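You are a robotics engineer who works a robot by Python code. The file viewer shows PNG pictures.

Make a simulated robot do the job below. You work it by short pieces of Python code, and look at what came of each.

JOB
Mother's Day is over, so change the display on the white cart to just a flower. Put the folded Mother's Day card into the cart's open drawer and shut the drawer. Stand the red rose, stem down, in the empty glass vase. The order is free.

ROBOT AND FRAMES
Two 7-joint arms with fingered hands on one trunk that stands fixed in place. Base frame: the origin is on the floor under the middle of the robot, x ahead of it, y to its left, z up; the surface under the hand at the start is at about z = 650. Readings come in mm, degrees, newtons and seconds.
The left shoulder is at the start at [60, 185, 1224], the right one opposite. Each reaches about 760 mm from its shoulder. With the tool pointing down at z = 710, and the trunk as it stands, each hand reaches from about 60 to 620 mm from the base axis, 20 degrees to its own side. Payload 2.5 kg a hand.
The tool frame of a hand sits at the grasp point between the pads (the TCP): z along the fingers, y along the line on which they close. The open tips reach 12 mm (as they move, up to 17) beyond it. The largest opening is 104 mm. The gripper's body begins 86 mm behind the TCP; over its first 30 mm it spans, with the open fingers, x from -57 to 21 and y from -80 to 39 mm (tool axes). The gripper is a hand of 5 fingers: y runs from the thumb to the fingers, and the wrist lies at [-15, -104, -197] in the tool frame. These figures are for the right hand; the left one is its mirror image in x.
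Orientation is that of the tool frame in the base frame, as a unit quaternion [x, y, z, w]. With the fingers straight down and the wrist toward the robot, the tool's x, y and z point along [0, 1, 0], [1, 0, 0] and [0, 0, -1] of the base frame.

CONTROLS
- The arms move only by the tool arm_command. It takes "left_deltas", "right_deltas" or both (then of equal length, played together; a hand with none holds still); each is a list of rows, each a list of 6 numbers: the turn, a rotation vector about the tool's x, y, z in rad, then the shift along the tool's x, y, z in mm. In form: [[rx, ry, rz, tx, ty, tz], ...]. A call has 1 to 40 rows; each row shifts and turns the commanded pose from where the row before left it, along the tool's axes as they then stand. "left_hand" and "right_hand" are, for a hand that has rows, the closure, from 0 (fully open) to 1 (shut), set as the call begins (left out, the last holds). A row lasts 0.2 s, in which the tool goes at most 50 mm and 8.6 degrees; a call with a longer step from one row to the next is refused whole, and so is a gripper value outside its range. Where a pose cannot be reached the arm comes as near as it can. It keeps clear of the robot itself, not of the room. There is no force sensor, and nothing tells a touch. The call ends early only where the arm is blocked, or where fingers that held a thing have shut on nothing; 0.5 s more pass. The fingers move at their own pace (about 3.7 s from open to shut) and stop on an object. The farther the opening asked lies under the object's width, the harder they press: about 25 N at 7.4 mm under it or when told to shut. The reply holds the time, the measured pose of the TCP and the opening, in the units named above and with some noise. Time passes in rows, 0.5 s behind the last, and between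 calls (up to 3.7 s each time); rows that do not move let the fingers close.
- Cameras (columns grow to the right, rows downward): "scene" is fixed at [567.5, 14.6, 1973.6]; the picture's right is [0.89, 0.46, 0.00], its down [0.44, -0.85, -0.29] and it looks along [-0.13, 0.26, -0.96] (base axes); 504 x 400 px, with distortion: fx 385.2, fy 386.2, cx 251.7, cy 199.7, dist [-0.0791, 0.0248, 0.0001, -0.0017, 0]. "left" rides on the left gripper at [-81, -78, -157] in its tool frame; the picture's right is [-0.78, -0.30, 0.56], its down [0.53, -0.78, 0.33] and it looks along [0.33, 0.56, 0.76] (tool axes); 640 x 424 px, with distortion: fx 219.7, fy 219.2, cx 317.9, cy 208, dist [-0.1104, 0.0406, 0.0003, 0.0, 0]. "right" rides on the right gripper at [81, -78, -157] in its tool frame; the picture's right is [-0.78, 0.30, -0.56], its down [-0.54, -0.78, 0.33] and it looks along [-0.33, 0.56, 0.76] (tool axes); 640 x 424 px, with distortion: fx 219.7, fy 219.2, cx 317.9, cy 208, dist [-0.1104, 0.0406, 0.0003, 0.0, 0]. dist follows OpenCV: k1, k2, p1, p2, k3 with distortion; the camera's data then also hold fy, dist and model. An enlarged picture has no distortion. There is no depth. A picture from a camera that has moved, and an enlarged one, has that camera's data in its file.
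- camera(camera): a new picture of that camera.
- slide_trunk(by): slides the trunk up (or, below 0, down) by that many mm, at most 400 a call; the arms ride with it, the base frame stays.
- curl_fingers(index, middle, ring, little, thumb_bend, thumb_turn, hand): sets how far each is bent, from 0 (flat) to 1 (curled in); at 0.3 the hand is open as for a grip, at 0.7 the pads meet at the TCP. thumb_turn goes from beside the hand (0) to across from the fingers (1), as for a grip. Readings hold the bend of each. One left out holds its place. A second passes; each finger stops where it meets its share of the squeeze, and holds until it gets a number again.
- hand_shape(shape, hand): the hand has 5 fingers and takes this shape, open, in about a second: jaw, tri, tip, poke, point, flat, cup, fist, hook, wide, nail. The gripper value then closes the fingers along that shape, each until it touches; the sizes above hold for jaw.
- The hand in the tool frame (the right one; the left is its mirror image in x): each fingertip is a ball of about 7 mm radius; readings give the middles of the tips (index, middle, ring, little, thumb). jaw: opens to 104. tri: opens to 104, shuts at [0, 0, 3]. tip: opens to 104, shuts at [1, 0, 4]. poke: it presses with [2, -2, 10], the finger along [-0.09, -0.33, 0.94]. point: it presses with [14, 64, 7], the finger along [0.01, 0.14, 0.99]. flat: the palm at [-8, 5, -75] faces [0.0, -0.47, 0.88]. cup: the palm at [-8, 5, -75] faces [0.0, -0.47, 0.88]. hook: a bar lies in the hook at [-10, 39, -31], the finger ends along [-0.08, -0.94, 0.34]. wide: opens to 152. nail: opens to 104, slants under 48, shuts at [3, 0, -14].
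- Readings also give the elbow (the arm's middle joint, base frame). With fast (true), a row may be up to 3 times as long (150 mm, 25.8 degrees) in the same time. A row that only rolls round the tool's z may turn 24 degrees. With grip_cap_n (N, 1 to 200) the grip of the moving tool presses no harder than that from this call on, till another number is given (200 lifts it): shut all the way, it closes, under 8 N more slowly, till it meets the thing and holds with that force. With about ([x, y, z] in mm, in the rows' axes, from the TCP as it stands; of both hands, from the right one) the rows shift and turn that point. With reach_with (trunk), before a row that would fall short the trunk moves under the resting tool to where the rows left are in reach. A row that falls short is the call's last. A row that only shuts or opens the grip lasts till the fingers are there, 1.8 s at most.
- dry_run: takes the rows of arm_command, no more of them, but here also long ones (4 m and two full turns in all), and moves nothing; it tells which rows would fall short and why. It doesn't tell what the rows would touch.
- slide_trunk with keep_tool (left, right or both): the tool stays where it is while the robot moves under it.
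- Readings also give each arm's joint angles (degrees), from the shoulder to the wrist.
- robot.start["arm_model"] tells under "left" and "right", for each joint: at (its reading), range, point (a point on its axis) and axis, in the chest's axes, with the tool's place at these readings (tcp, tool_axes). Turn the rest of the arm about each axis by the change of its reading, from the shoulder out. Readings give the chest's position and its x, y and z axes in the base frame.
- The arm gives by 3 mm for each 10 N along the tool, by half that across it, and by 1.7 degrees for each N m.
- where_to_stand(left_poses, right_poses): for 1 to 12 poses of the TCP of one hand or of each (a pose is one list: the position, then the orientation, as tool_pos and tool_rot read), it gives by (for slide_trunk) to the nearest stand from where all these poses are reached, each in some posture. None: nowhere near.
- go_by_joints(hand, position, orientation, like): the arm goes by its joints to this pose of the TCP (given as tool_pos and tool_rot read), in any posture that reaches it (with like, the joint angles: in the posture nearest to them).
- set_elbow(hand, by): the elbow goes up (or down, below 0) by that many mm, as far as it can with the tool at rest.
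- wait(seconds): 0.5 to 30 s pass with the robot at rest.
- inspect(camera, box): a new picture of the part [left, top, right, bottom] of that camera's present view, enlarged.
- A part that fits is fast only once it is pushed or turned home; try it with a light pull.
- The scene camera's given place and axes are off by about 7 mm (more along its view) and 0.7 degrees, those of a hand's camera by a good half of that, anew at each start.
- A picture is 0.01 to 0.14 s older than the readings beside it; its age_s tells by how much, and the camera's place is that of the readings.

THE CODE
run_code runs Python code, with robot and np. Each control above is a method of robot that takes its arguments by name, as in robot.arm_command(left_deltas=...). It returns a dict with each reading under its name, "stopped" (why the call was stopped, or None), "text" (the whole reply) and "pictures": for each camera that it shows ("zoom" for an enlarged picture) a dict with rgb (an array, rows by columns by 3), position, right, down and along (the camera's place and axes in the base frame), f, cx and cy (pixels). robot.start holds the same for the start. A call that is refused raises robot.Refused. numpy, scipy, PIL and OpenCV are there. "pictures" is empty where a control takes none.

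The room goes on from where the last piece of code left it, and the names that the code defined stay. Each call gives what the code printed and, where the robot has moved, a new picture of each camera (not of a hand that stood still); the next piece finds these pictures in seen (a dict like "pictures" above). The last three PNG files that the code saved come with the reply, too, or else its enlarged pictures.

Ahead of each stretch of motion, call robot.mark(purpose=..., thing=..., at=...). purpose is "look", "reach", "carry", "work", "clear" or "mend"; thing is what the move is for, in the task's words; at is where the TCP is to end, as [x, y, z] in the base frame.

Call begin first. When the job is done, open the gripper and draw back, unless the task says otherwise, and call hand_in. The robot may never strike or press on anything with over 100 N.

Request:
begin()

```text
The code runs in /workdir/runs/start0.
clock: 0.0
left_tool_pos: [298.3, 399.7, 1352.8]
left_tool_rot: [0.708, 0.707, 0.001, 0.0]
left_width: 103.6
left_shape: jaw
left_bend: [0.3, 0.3, 0.3, 0.3, 0.3, 0.97]
left_fingertips: [[-5.5, 58.3, 3.4], [10.5, 58.8, 4.2], [28.1, 60.5, -0.5], [41.4, 56.8, -18.9], [-0.1, -58.4, 2.3]]
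left_joint angles: [-0.8, 107.5, 61.9, 83.9, 102.4, -113.5, 10.1]
left_elbow: [69.8, 435.2, 1321.0]
right_tool_pos: [449.3, 87.4, 1310.1]
right_tool_rot: [0.708, 0.707, 0.0, 0.0]
right_width: 104.0
right_shape: jaw
right_bend: [0.3, 0.3, 0.3, 0.3, 0.3, 0.97]
right_fingertips: [[5.5, 58.1, 3.7], [-11.0, 59.0, 3.8], [-28.5, 59.2, 0.0], [-43.5, 57.5, -19.0], [-0.1, -59.2, 2.1]]
right_joint angles: [129.3, -3.2, -80.6, 61.1, -92.5, 99.2, -115.7]
right_elbow: [262.9, -148.6, 1395.8]
trunk travel left (down, up): [-619.0, 321.0]
chest position: [-0.5, -0.4, 1222.8]
chest axes: [[1.0, 0.0, 0.0], [0.0, 1.0, 0.0], [0.0, 0.0, 1.0]]
at 0 s; pictures: scene, right, left
```

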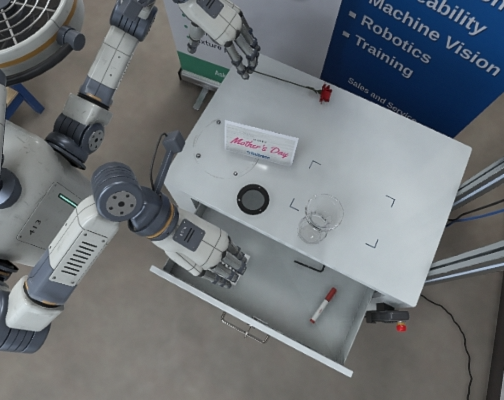

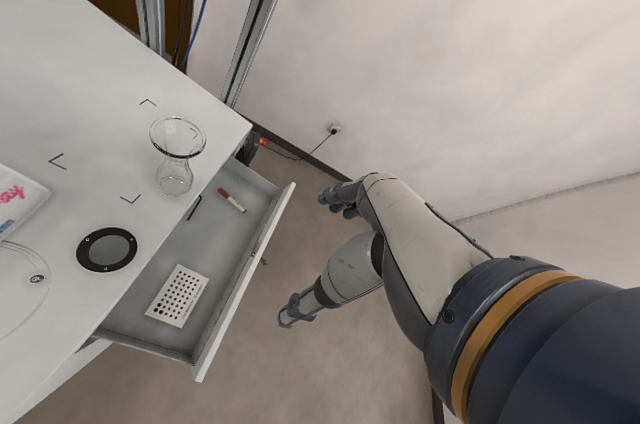

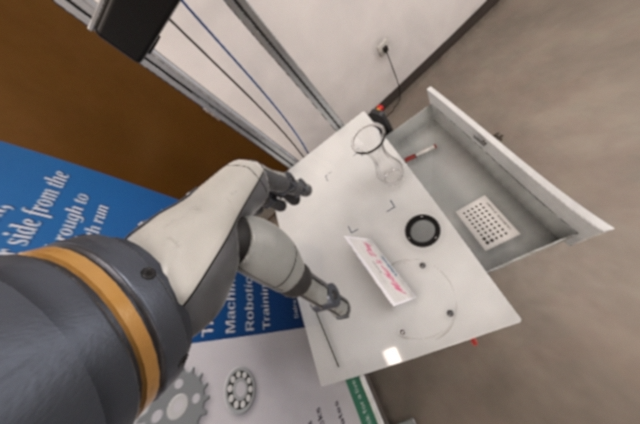

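```python
import pickle, json
from PIL import Image
print(robot.start.keys())
for k,v in robot.start['pictures'].items():
    print(k,{a:b for a,b in v.items() if a!='rgb'})
print(robot.start['arm_model'])
def sv(p,name,s=1):
    im=Image.fromarray(np.asarray(p['rgb']).astype('uint8'))
    if s!=1: im=im.resize((int(im.width*s),int(im.height*s)),Image.LANCZOS)
    im.save(name)
z1=robot.inspect(camera='scene',box=[140,30,490,390])['pictures']['zoom']
print({a:b for a,b in z1.items() if a!='rgb'},z1['rgb'].shape)
sv(z1,'a.png')
```

```text
dict_keys(['stopped', 'text', 'clock', 'left_tool_pos', 'left_tool_rot', 'left_width', 'left_shape', 'left_bend', 'left_fingertips', 'left_joint angles', 'left_elbow', 'right_tool_pos', 'right_tool_rot', 'right_width', 'right_shape', 'right_bend', 'right_fingertips', 'right_joint angles', 'right_elbow', 'trunk travel left (down, up)', 'chest position', 'chest axes', 'pictures', 'arm_model'])
scene {'position': array([ 567.5,   14.6, 1973.6]), 'right': array([0.8866, 0.4626, 0.    ]), 'down': array([ 0.4426, -0.8482, -0.291 ]), 'along': array([-0.1346,  0.258 , -0.9567]), 'f': 385.2, 'cx': 251.7, 'cy': 199.7, 'fy': 386.2, 'dist': array([-0.0791,  0.0248,  0.0001, -0.0017,  0.    ]), 'model': 'radial', 'age_s': 0.048}
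right {'position': array([ 371.6,  169.6, 1465.9]), 'right': array([ 0.2951, -0.776 ,  0.5573]), 'down': array([-0.7771, -0.5344, -0.3327]), 'along': array([ 0.5559, -0.3349, -0.7607]), 'f': 219.7, 'cx': 317.9, 'cy': 208.0, 'fy': 219.2, 'dist': array([-0.1104,  0.0406,  0.0003,  0.    ,  0.    ]), 'model': 'radial', 'age_s': 0.02}
left {'position': array([ 221.3,  318.4, 1510.3]), 'right': array([-0.2973, -0.7754, -0.5571]), 'down': array([-0.7764,  0.5359, -0.3317]), 'along': array([ 0.5557,  0.3339, -0.7613]), 'f': 219.7, 'cx': 317.9, 'cy': 208.0, 'fy': 219.2, 'dist': array([-0.1104,  0.0406,  0.0003,  0.    ,  0.    ]), 'model': 'radial', 'age_s': 0.016}
{'left': {'at': [-0.78, 107.53, 61.87, 83.88, 102.39, -113.52, 10.14], 'range': [[-66.0, 170.0], [-23.0, 147.0], [-147.0, 147.0], [2.0, 144.0], [-164.0, 164.0], [-115.0, 115.0], [-172.0, 172.0]], 'point': [[60.0, 126.2, 0.0], [60.0, 185.0, 0.0], [60.3, 262.2, 24.4], [70.8, 437.1, 98.0], [109.8, 443.2, 173.9], [194.7, 414.5, 326.3], [227.8, 414.5, 282.4]], 'axis': [[0.0, -1.0, 0.0], [0.9999, 0.0, -0.0136], [-0.0041, -0.9536, -0.3012], [0.8757, 0.142, -0.4615], [-0.4805, 0.1624, -0.8618], [-0.1415, -0.9842, -0.1065], [-0.6018, 0.0001, 0.7987]], 'slides': [False, False, False, False, False, False, False], 'tcp': [299.2, 399.5, 129.0], 'tool_axes': [[0.0009, 1.0, 0.0006], [1.0, -0.0009, 0.0], [0.0, 0.0006, -1.0]]}, 'right': {'at': [129.28, -3.19, -80.62, 61.06, -92.49, 99.24, -115.69], 'range': [[-66.0, 170.0], [-23.0, 147.0], [-147.0, 147.0], [2.0, 144.0], [-164.0, 164.0], [-115.0, 115.0], [-172.0, 172.0]], 'point': [[60.0, -126.2, 0.0], [60.0, -185.0, 0.0], [122.6, -180.5, 51.2], [265.7, -150.3, 172.5], [301.2, -84.8, 214.8], [344.7, 72.3, 283.0], [377.8, 72.3, 239.1]], 'axis': [[0.0, -1.0, 0.0], [0.6331, 0.0, -0.774],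 [0.7728, 0.0557, 0.6321], [-0.6176, -0.1627, 0.7695], [0.2464, 0.8891, 0.3858], [-0.7193, 0.4345, -0.542], [0.6015, -0.0006, -0.7988]], 'slides': [False, False, False, False, False, False, False], 'tcp': [449.1, 87.2, 85.7], 'tool_axes': [[0.0013, 1.0, 0.0002], [1.0, -0.0013, -0.0004], [-0.0004, 0.0002, -1.0]]}}
{'position': array([ 567.5,   14.6, 1973.6]), 'right': array([0.8866, 0.4626, 0.    ]), 'down': array([ 0.4426, -0.8482, -0.291 ]), 'along': array([-0.1346,  0.258 , -0.9567]), 'f': 405.8, 'cx': 218.8, 'cy': 186.1, 'age_s': 0.048} (396, 504, 3)
at 0 s; pictures: a.png
```

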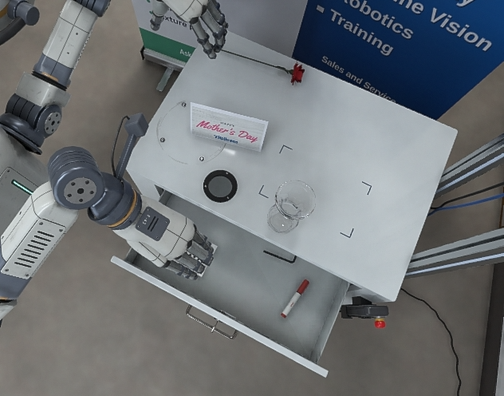

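```python
Z={}
def zoom(cam,box,name=None,s=1.6):
    p=robot.inspect(camera=cam,box=box)['pictures']['zoom']
    if name: 
        Z[name]=p; sv(p,name+'.png',s)
    print(name,p['rgb'].shape,p['f'],p['cx'],p['cy'])
    return p
zoom('scene',[215,105,310,180],'s_card',2)
zoom('scene',[225,40,345,135],'s_rose',2)
zoom('scene',[275,180,360,250],'s_vase',2)
```

```text
s_card (396, 504, 3) 2019.7 194.4 498.7
s_rose (396, 504, 3) 1560.8 113.6 657.4
s_vase (396, 504, 3) 2164.6 -120.5 111.1
at 0 s; pictures: s_card.png, s_rose.png, s_vase.png
```

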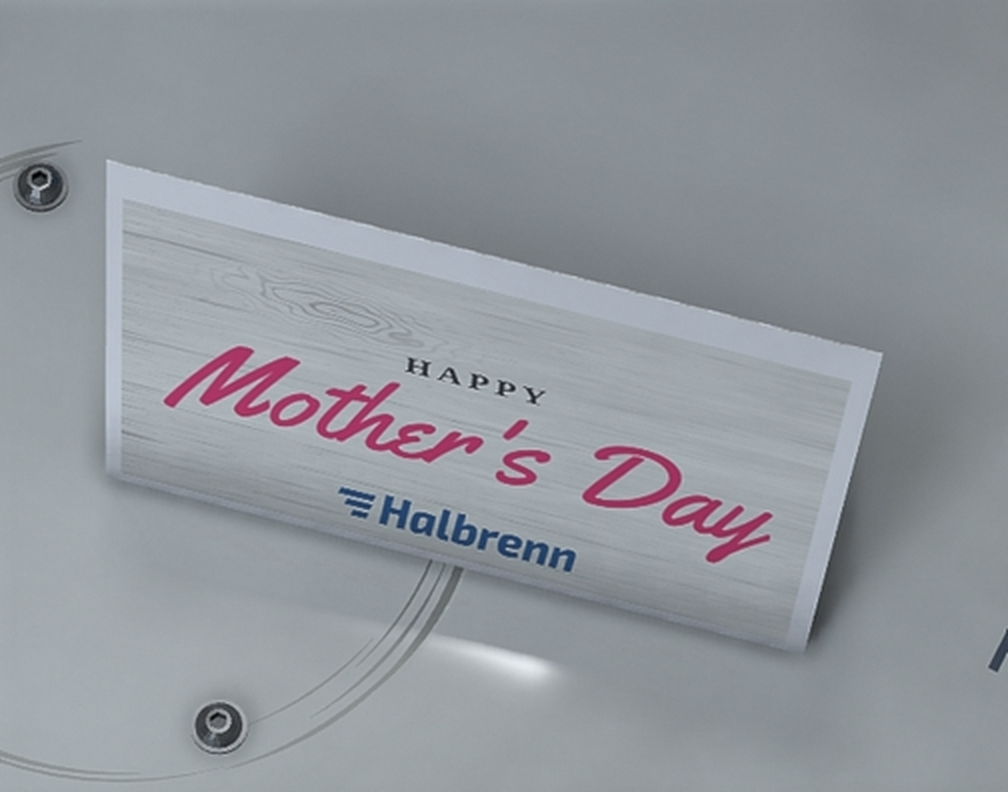

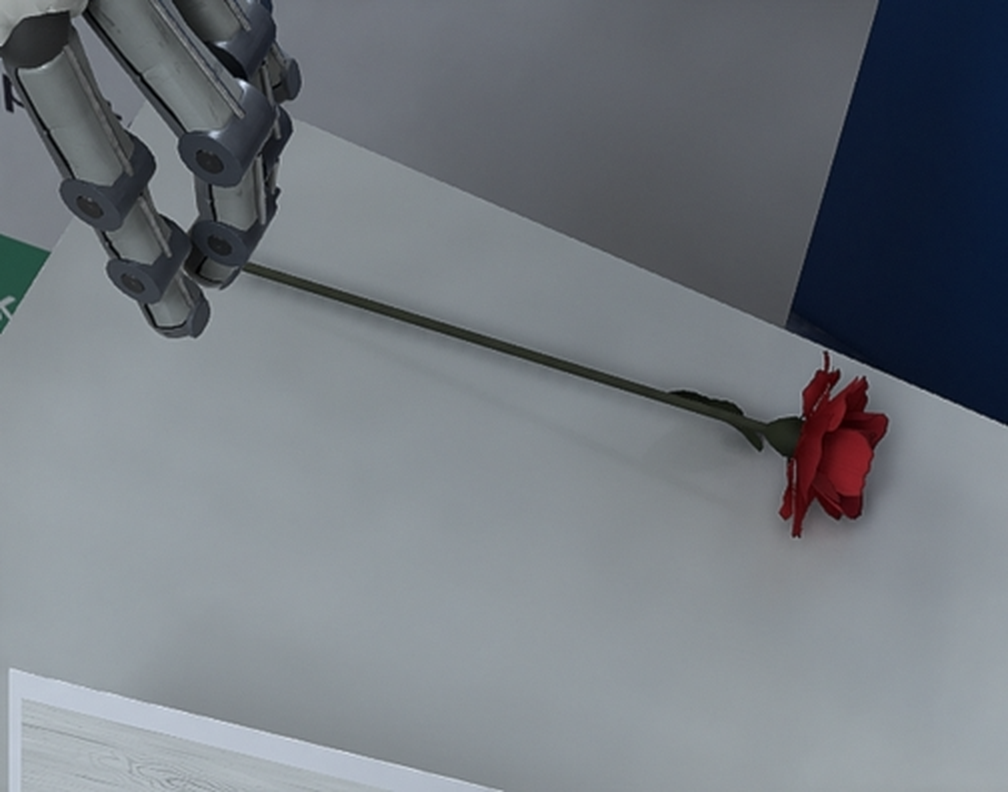

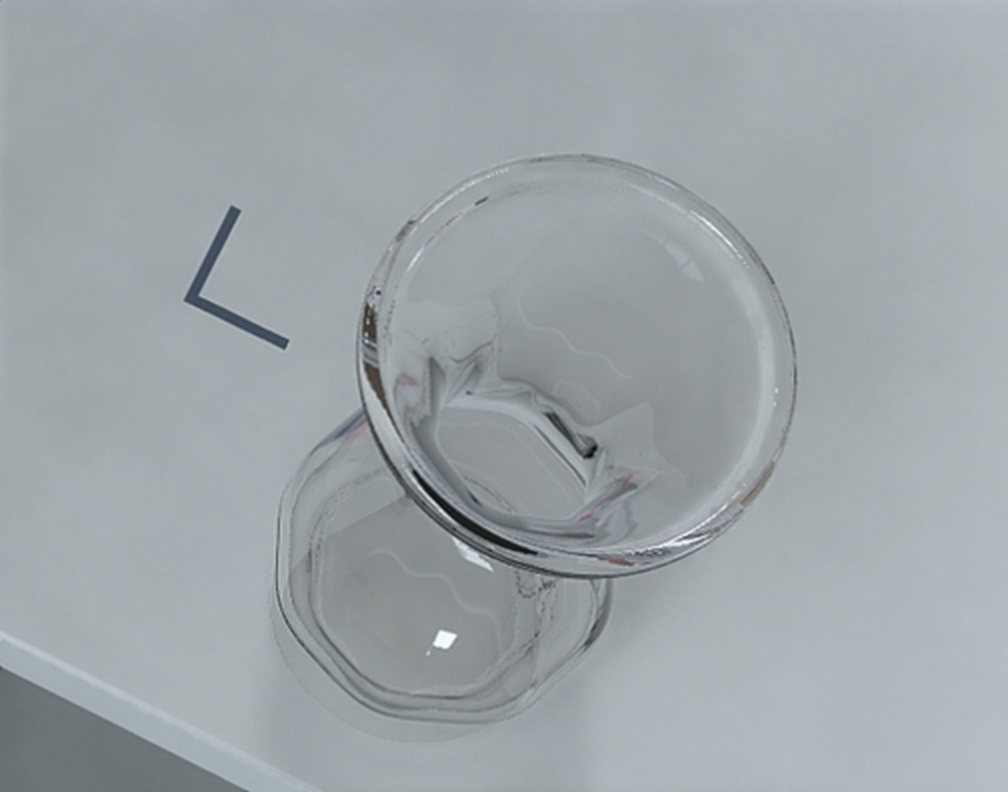

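```python
zoom('left',[300,220,480,400],'l_card',1.6)
zoom('left',[330,80,630,290],'l_drawer',1.6)
zoom('right',[60,90,310,400],'r_drawer',1.6)
```

```text
l_card (422, 640, 3) 474.7 151.6 -26.2
l_drawer (422, 640, 3) 411.4 2.6 258.6
r_drawer (422, 640, 3) 277.6 500.5 159.7
at 0 s; pictures: l_card.png, l_drawer.png, r_drawer.png
```

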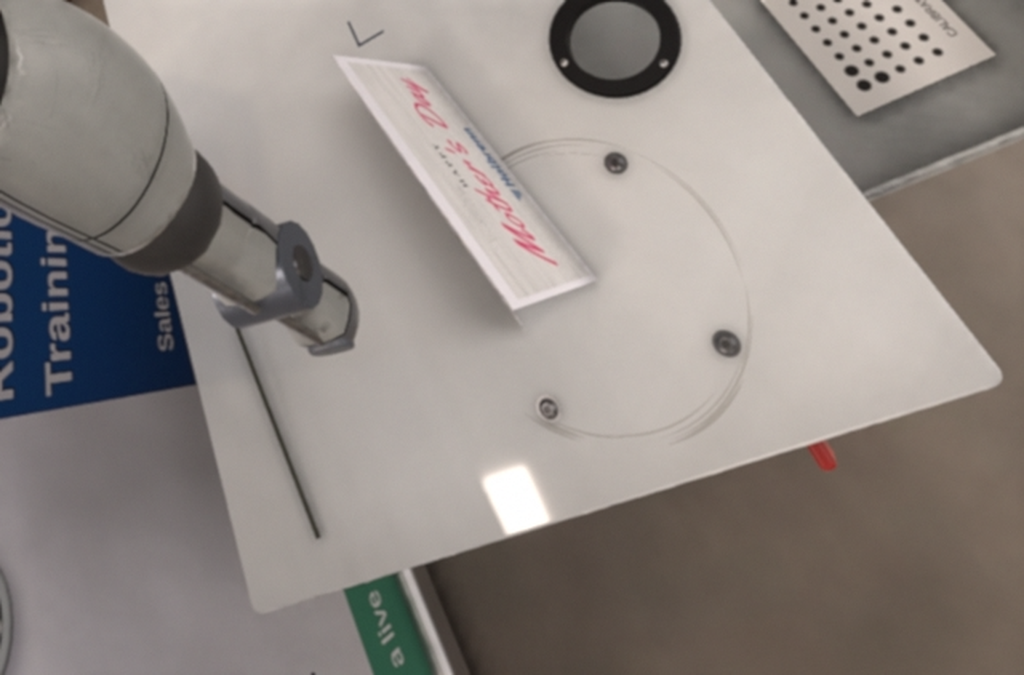

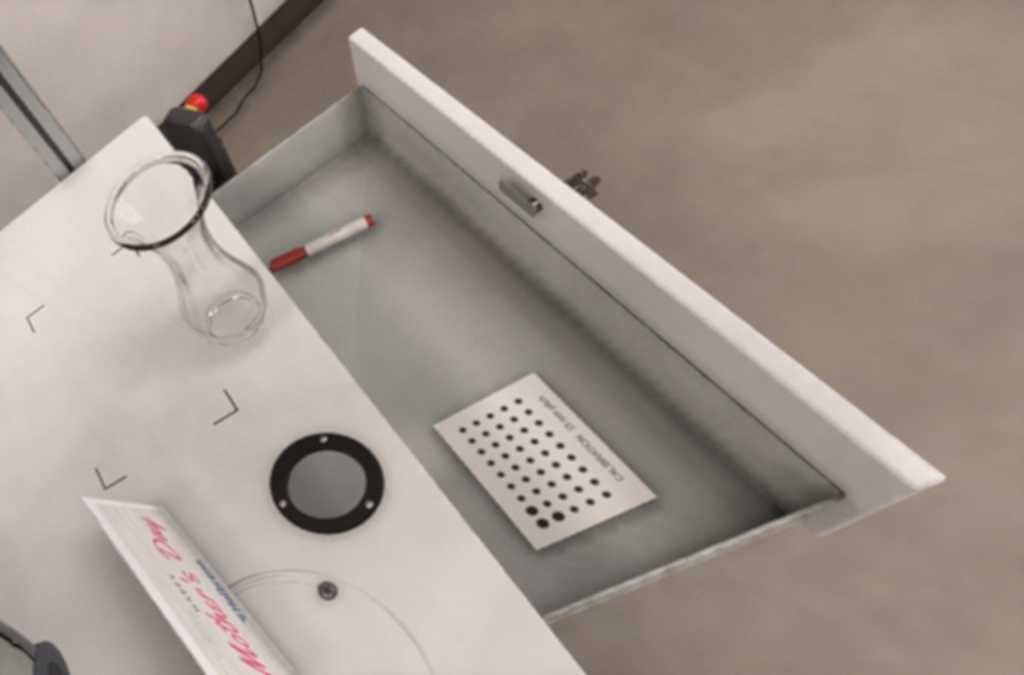

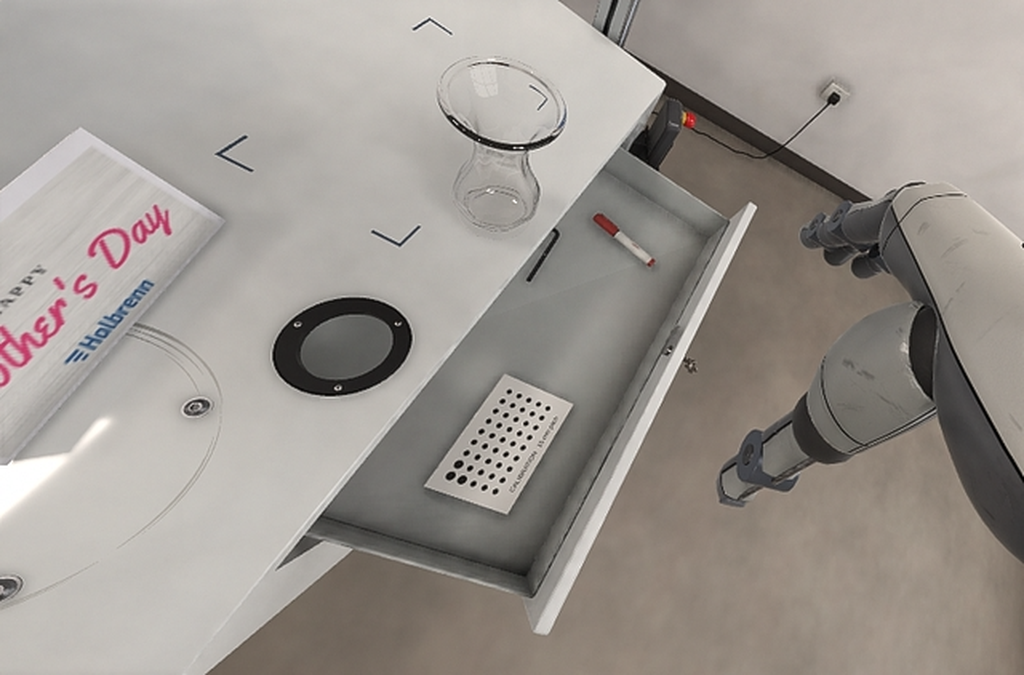

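```python
import cv2
from scipy.spatial.transform import Rotation as R
np.set_printoptions(precision=1,suppress=True,linewidth=160)
SC={'s_card':2,'s_rose':2,'s_vase':2,'l_card':1.6,'l_drawer':1.6,'r_drawer':1.6}
def zoom(cam,box,name,s=1.6):
    p=robot.inspect(camera=cam,box=box)['pictures']['zoom']
    Z[name]=p; SC[name]=s; sv(p,name+'.png',s)
    return p
def ray(name,u,v):
    p=Z[name]; s=SC.get(name,1)
    u=(u+.5)/s-.5; v=(v+.5)/s-.5
    if 'dist' in p:
        K=np.array([[p['f'],0,p['cx']],[0,p['fy'],p['cy']],[0,0,1]])
        x,y=cv2.undistortPointsIter(np.array([[[u,v]]],float),K,np.array(p['dist']),None,None,(3,100,1e-9))[0,0]
    else:
        x=(u-p['cx'])/p['f']; y=(v-p['cy'])/p['f']
    d=p['along']+x*p['right']+y*p['down']
    return np.array(p['position']),d/np.linalg.norm(d)
def proj(name,P):
    p=Z[name]; s=SC.get(name,1)
    d=np.array(P,float)-p['position']
    x=d@p['right']/(d@p['along']); y=d@p['down']/(d@p['along'])
    fy=p.get('fy',p['f'])
    if 'dist' in p:
        k1,k2,p1,p2,k3=p['dist']; r2=x*x+y*y; q=1+k1*r2+k2*r2*r2+k3*r2**3
        x,y=x*q+2*p1*x*y+p2*(r2+2*x*x), y*q+p1*(r2+2*y*y)+2*p2*x*y
    return np.array([(x*p['f']+p['cx']+.5)*s-.5,(y*fy+p['cy']+.5)*s-.5])
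def tri(*obs):
    A=np.zeros((3,3));b=np.zeros(3);rs=[ray(*o) for o in obs]
    for o,d in rs:
        M=np.eye(3)-np.outer(d,d);A+=M;b+=M@o
    P=np.linalg.solve(A,b)
    return P,np.array([np.linalg.norm(np.cross(P-o,d)) for o,d in rs])
def onz(name,u,v,z):
    o,d=ray(name,u,v); return o+d*(z-o[2])/d[2]
print('screw1',tri(('s_card',219,724),('l_card',615,161),('r_drawer',197,406)))
print('screw2',tri(('s_card',41,184),('l_card',547,408)))
print('card top R',tri(('s_card',882,353),('l_card',335,56),('r_drawer',82,128)))
print('card top L',tri(('s_card',107,160),('l_card',513,311)))
print('card bot R',tri(('s_card',805,655),('l_card',424,65),('r_drawer',225,219)))
print('card bot L',tri(('s_card',107,476),('l_card',597,280)))
print('mark',tri(('s_vase',187,300),('l_drawer',238,409),('r_drawer',400,246)))
zoom('scene',[140,190,290,350],'s_dl',2)
zoom('scene',[270,230,430,390],'s_dr',2)
zoom('scene',[210,295,285,355],'s_h',2)
```

```text
screw1 (array([332.8, 367.6, 871.7]), array([5.6, 7. , 1.4]))
screw2 (array([206.5, 491.8, 887.3]), array([6.7, 6.7]))
card top R (array([464.3, 496.2, 997.7]), array([1.1, 4.7, 4.8]))
card top L (array([ 259.4,  451. , 1011.1]), array([5.2, 5.2]))
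card bot R (array([472.2, 465.2, 870.3]), array([3.4, 6.9, 4. ]))
card bot L (array([266.6, 421.8, 873.6]), array([6.5, 6.5]))
mark (array([522.5, 350.6, 867. ]), array([3.9, 6.7, 4.7]))
at 0 s; pictures: s_dl.png, s_dr.png, s_h.png
```

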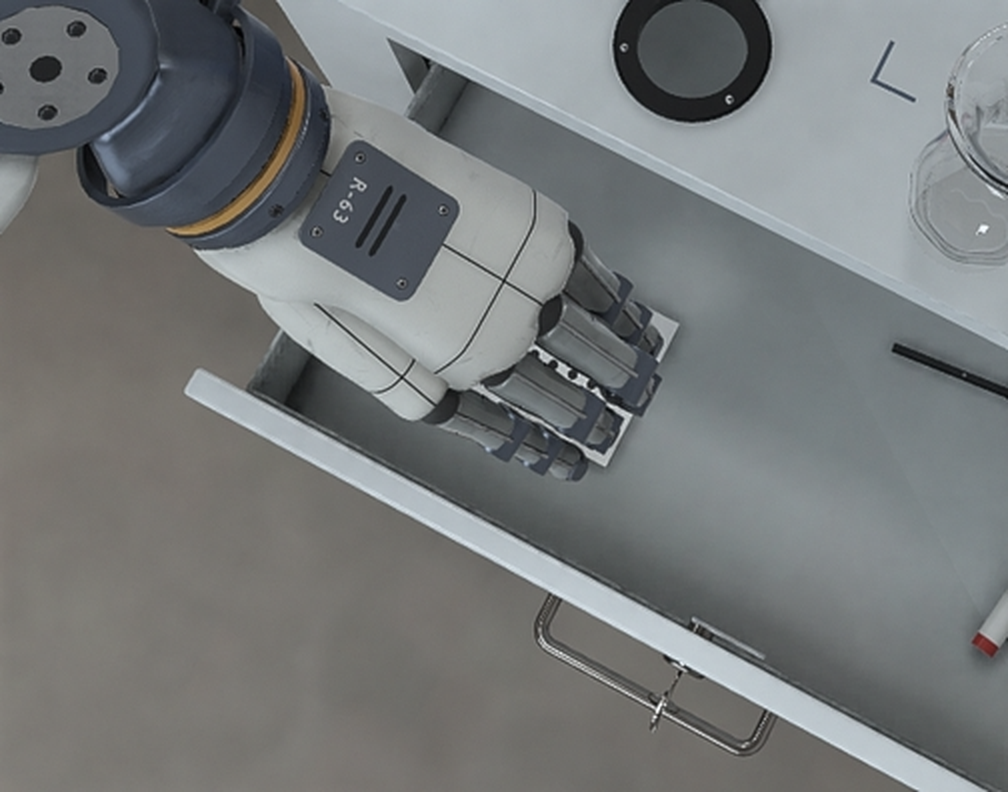

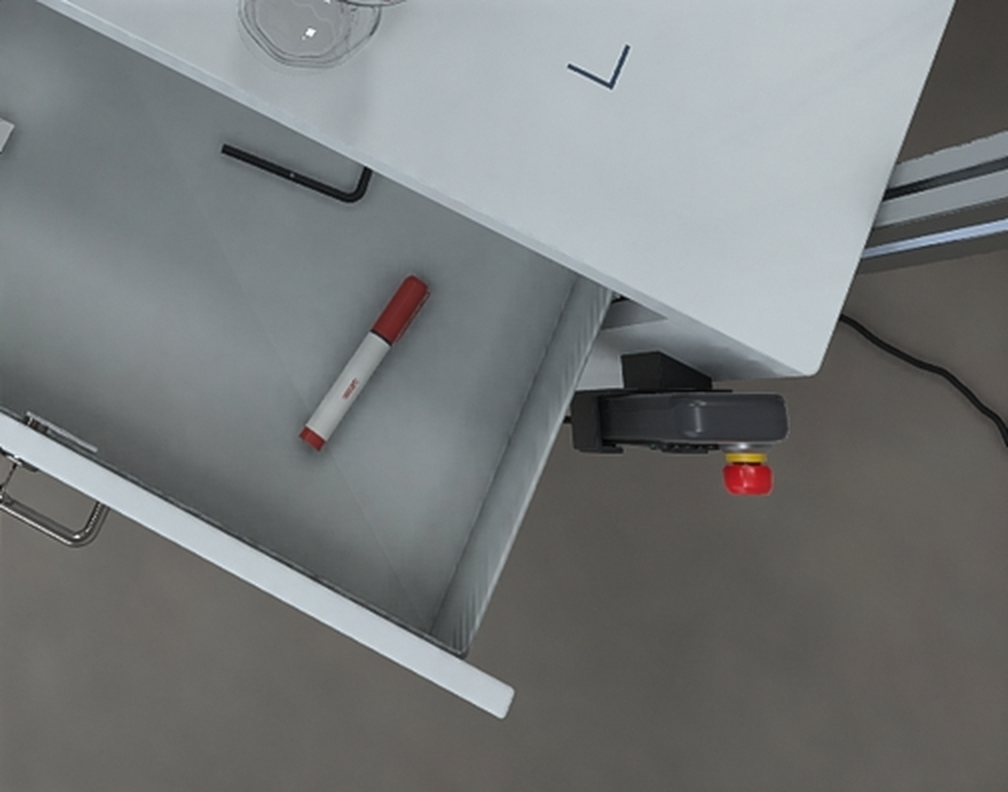

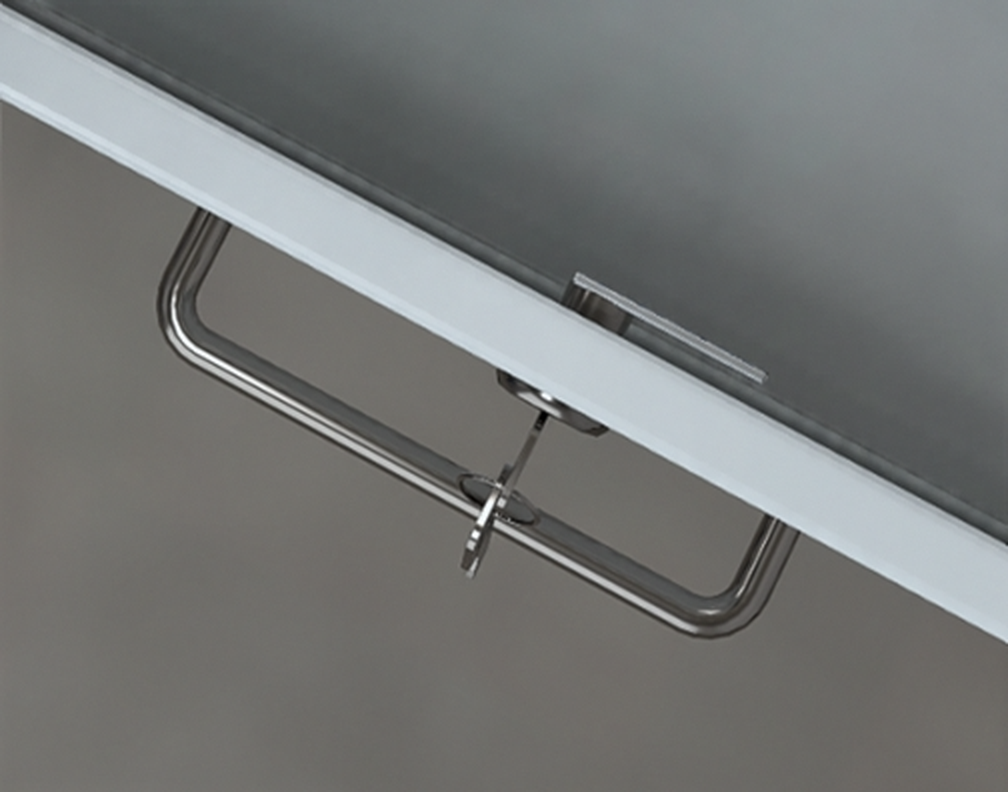

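```python
zoom('right',[0,140,150,300],'r1',1.8)
zoom('right',[125,90,305,230],'r2',1.8)
zoom('right',[65,240,285,390],'r3',1.8)
```

```text
at 0 s; pictures: r1.png, r2.png, r3.png
```

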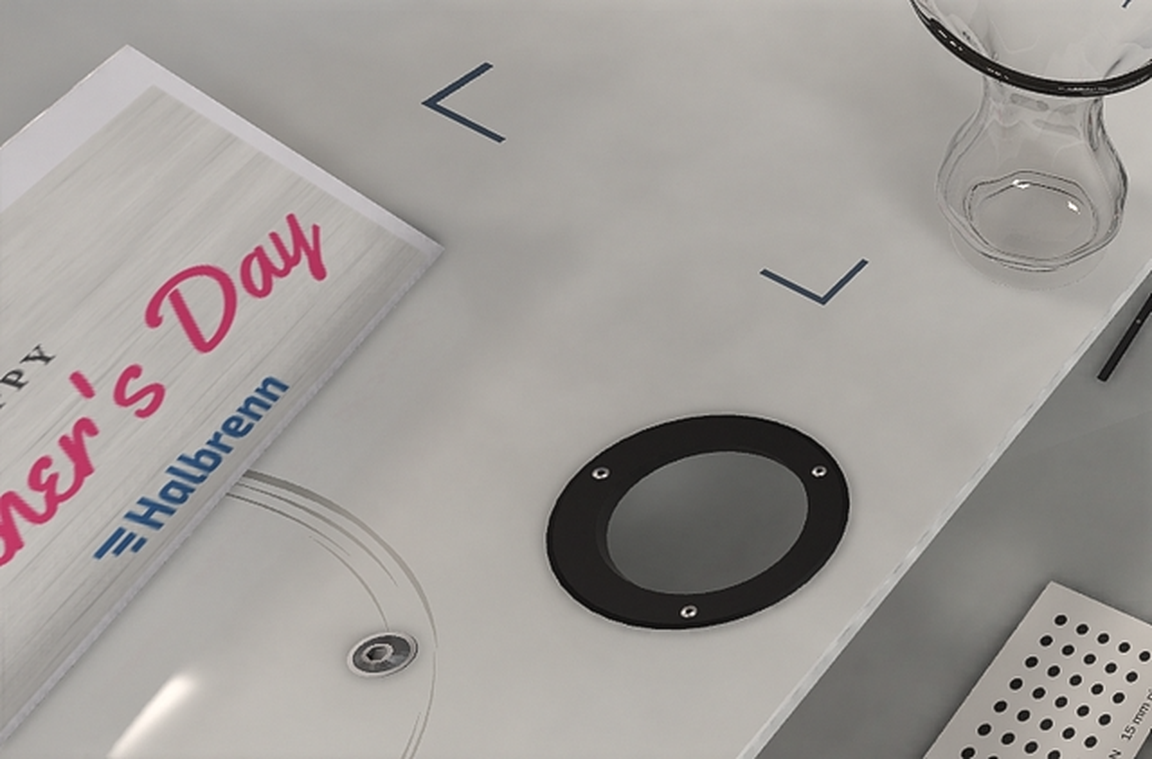

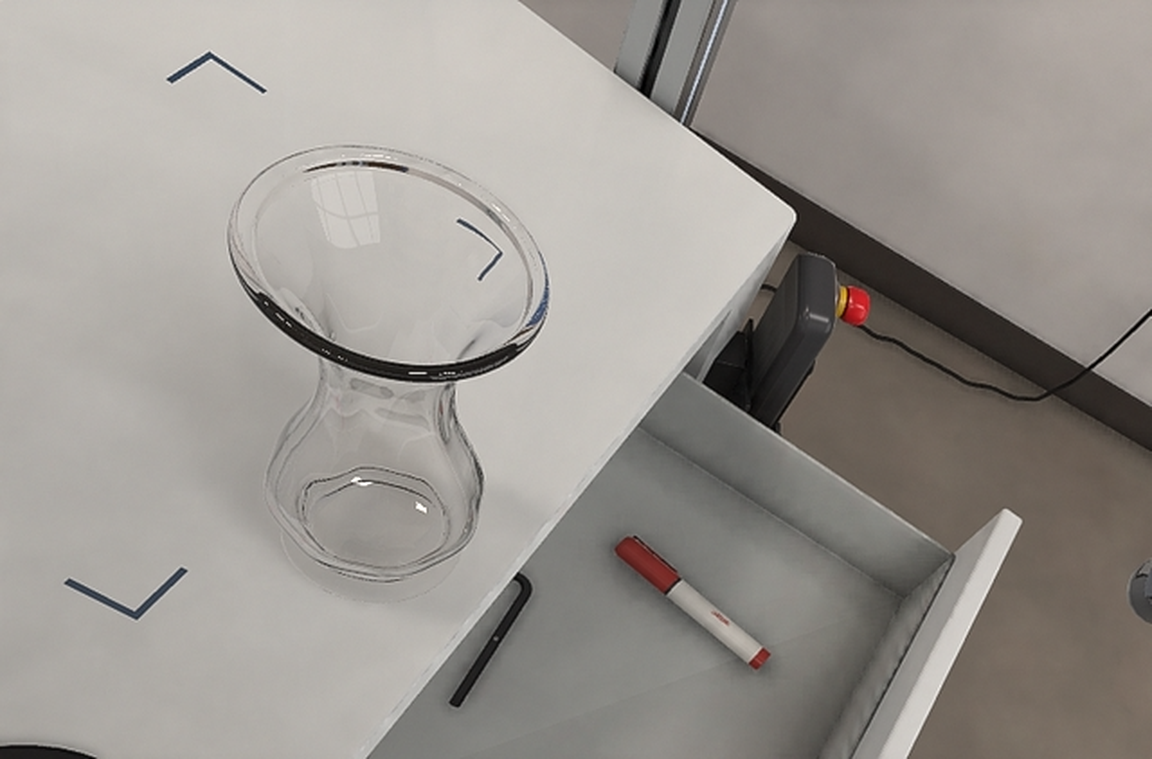

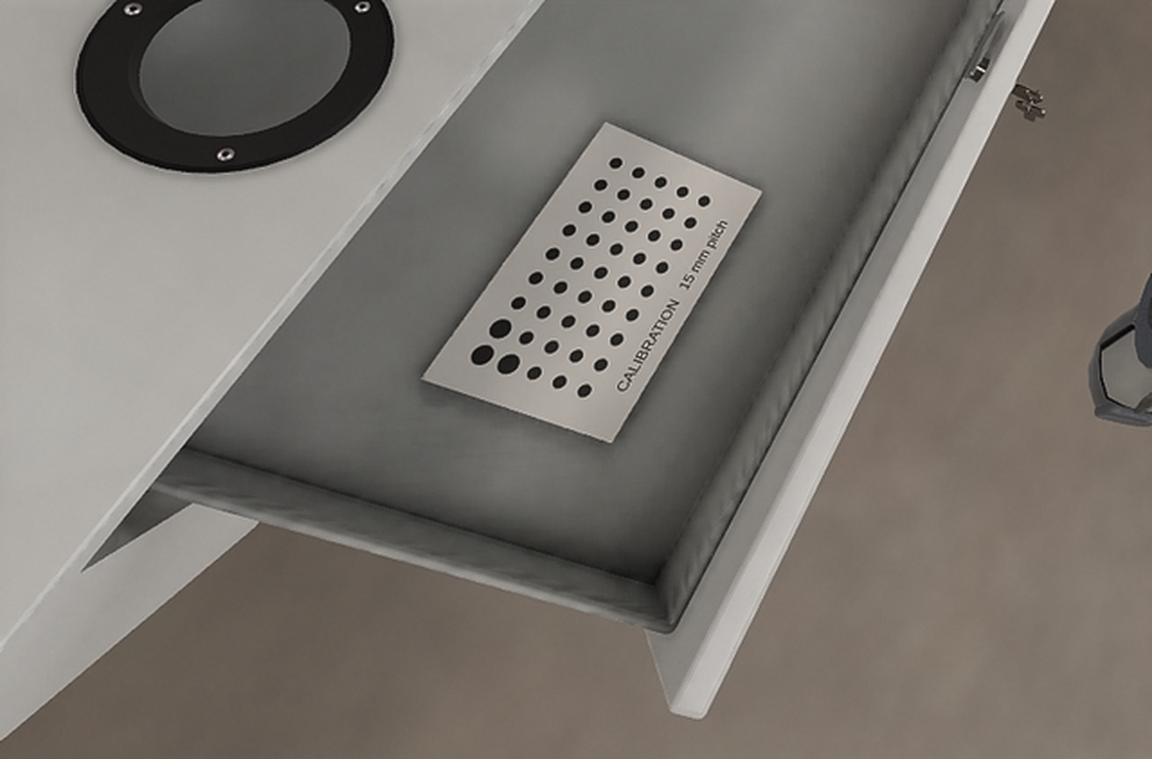

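```python
zoom('left',[335,205,475,345],'l1',1.8)
zoom('left',[315,80,475,215],'l2',1.8)
zoom('left',[440,160,620,330],'l3',1.8)
```

```text
at 0 s; pictures: l1.png, l2.png, l3.png
```

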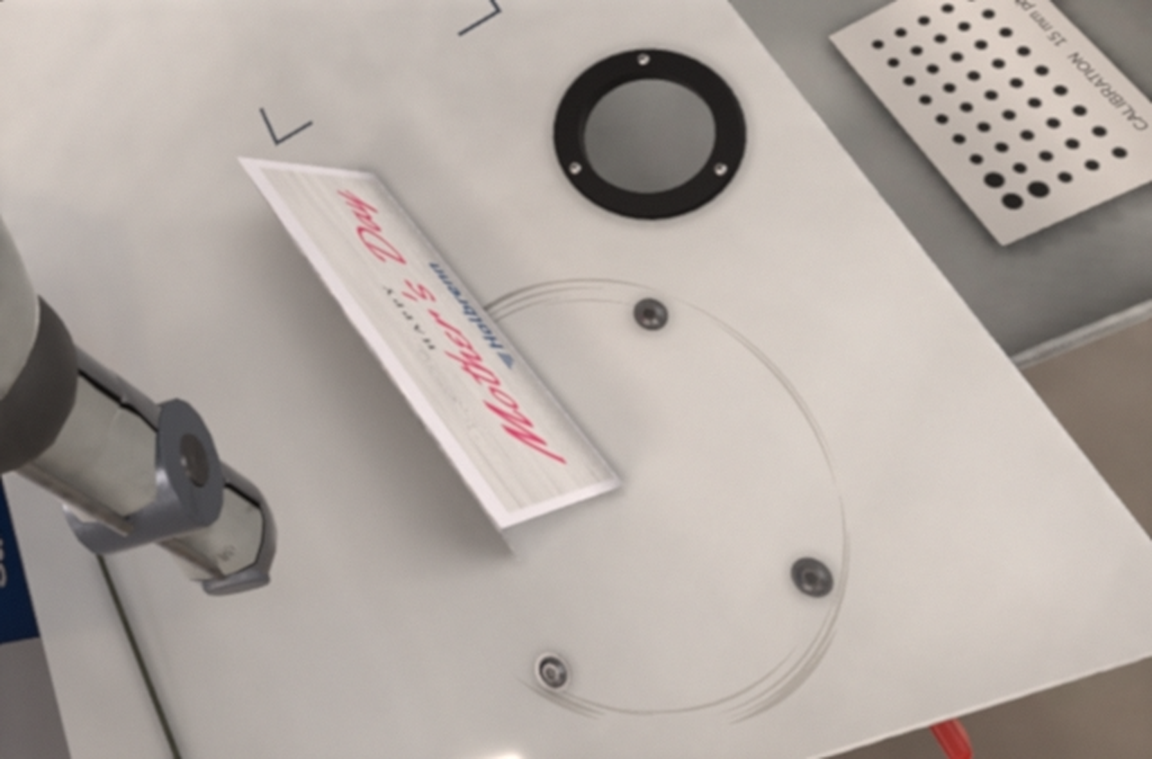

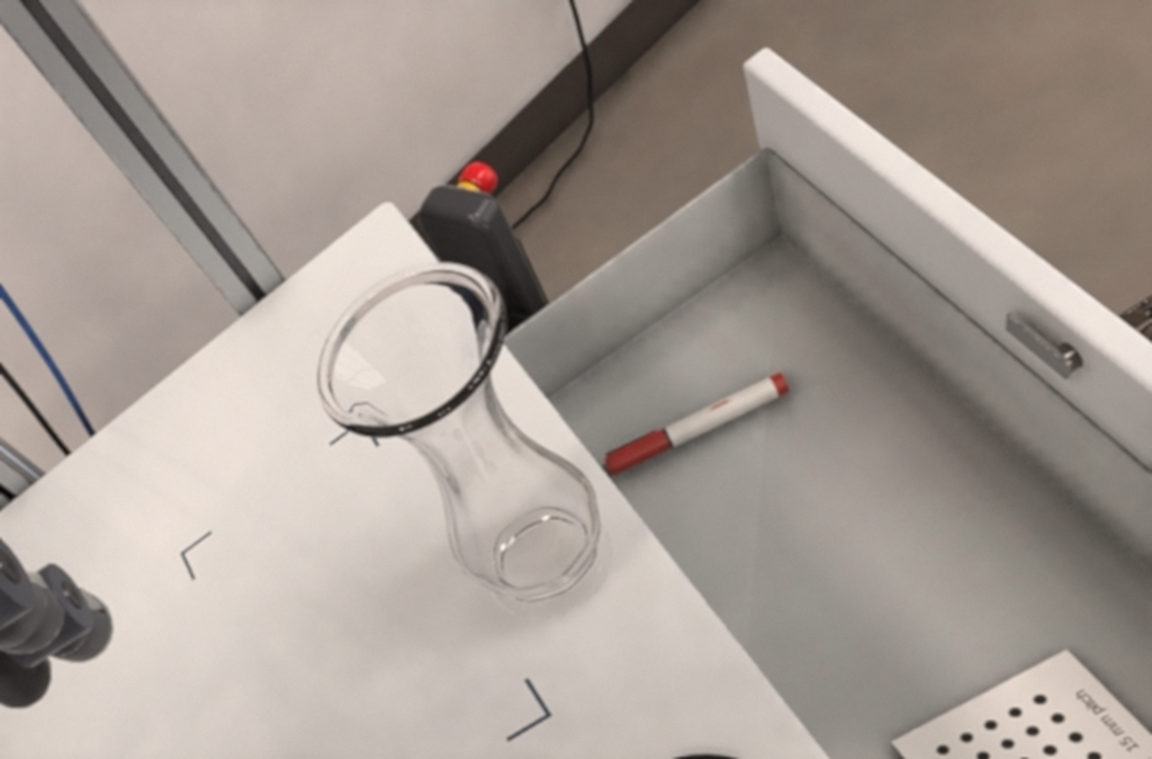

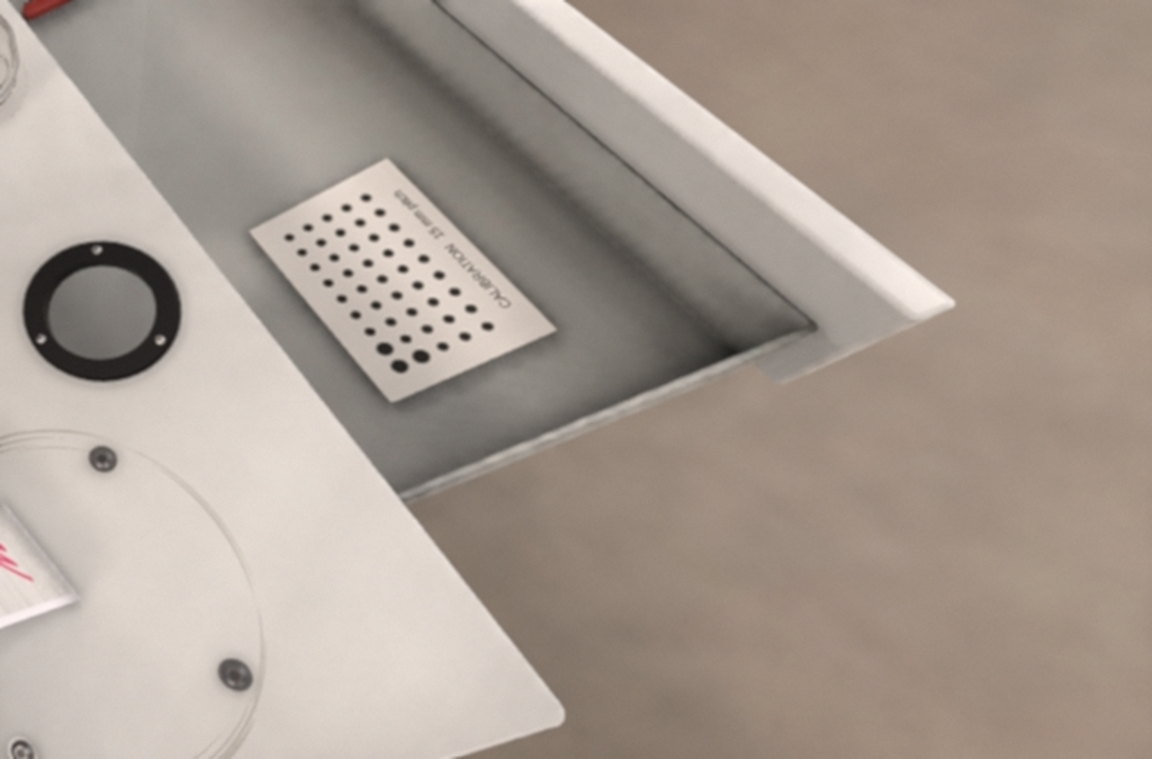

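```python
zoom('scene',[180,105,330,225],'s1',2)
zoom('scene',[280,150,410,260],'s2',2)
zoom('left',[375,275,425,320],'l4',1.6)
```

```text
at 0 s; pictures: s1.png, s2.png, l4.png
```

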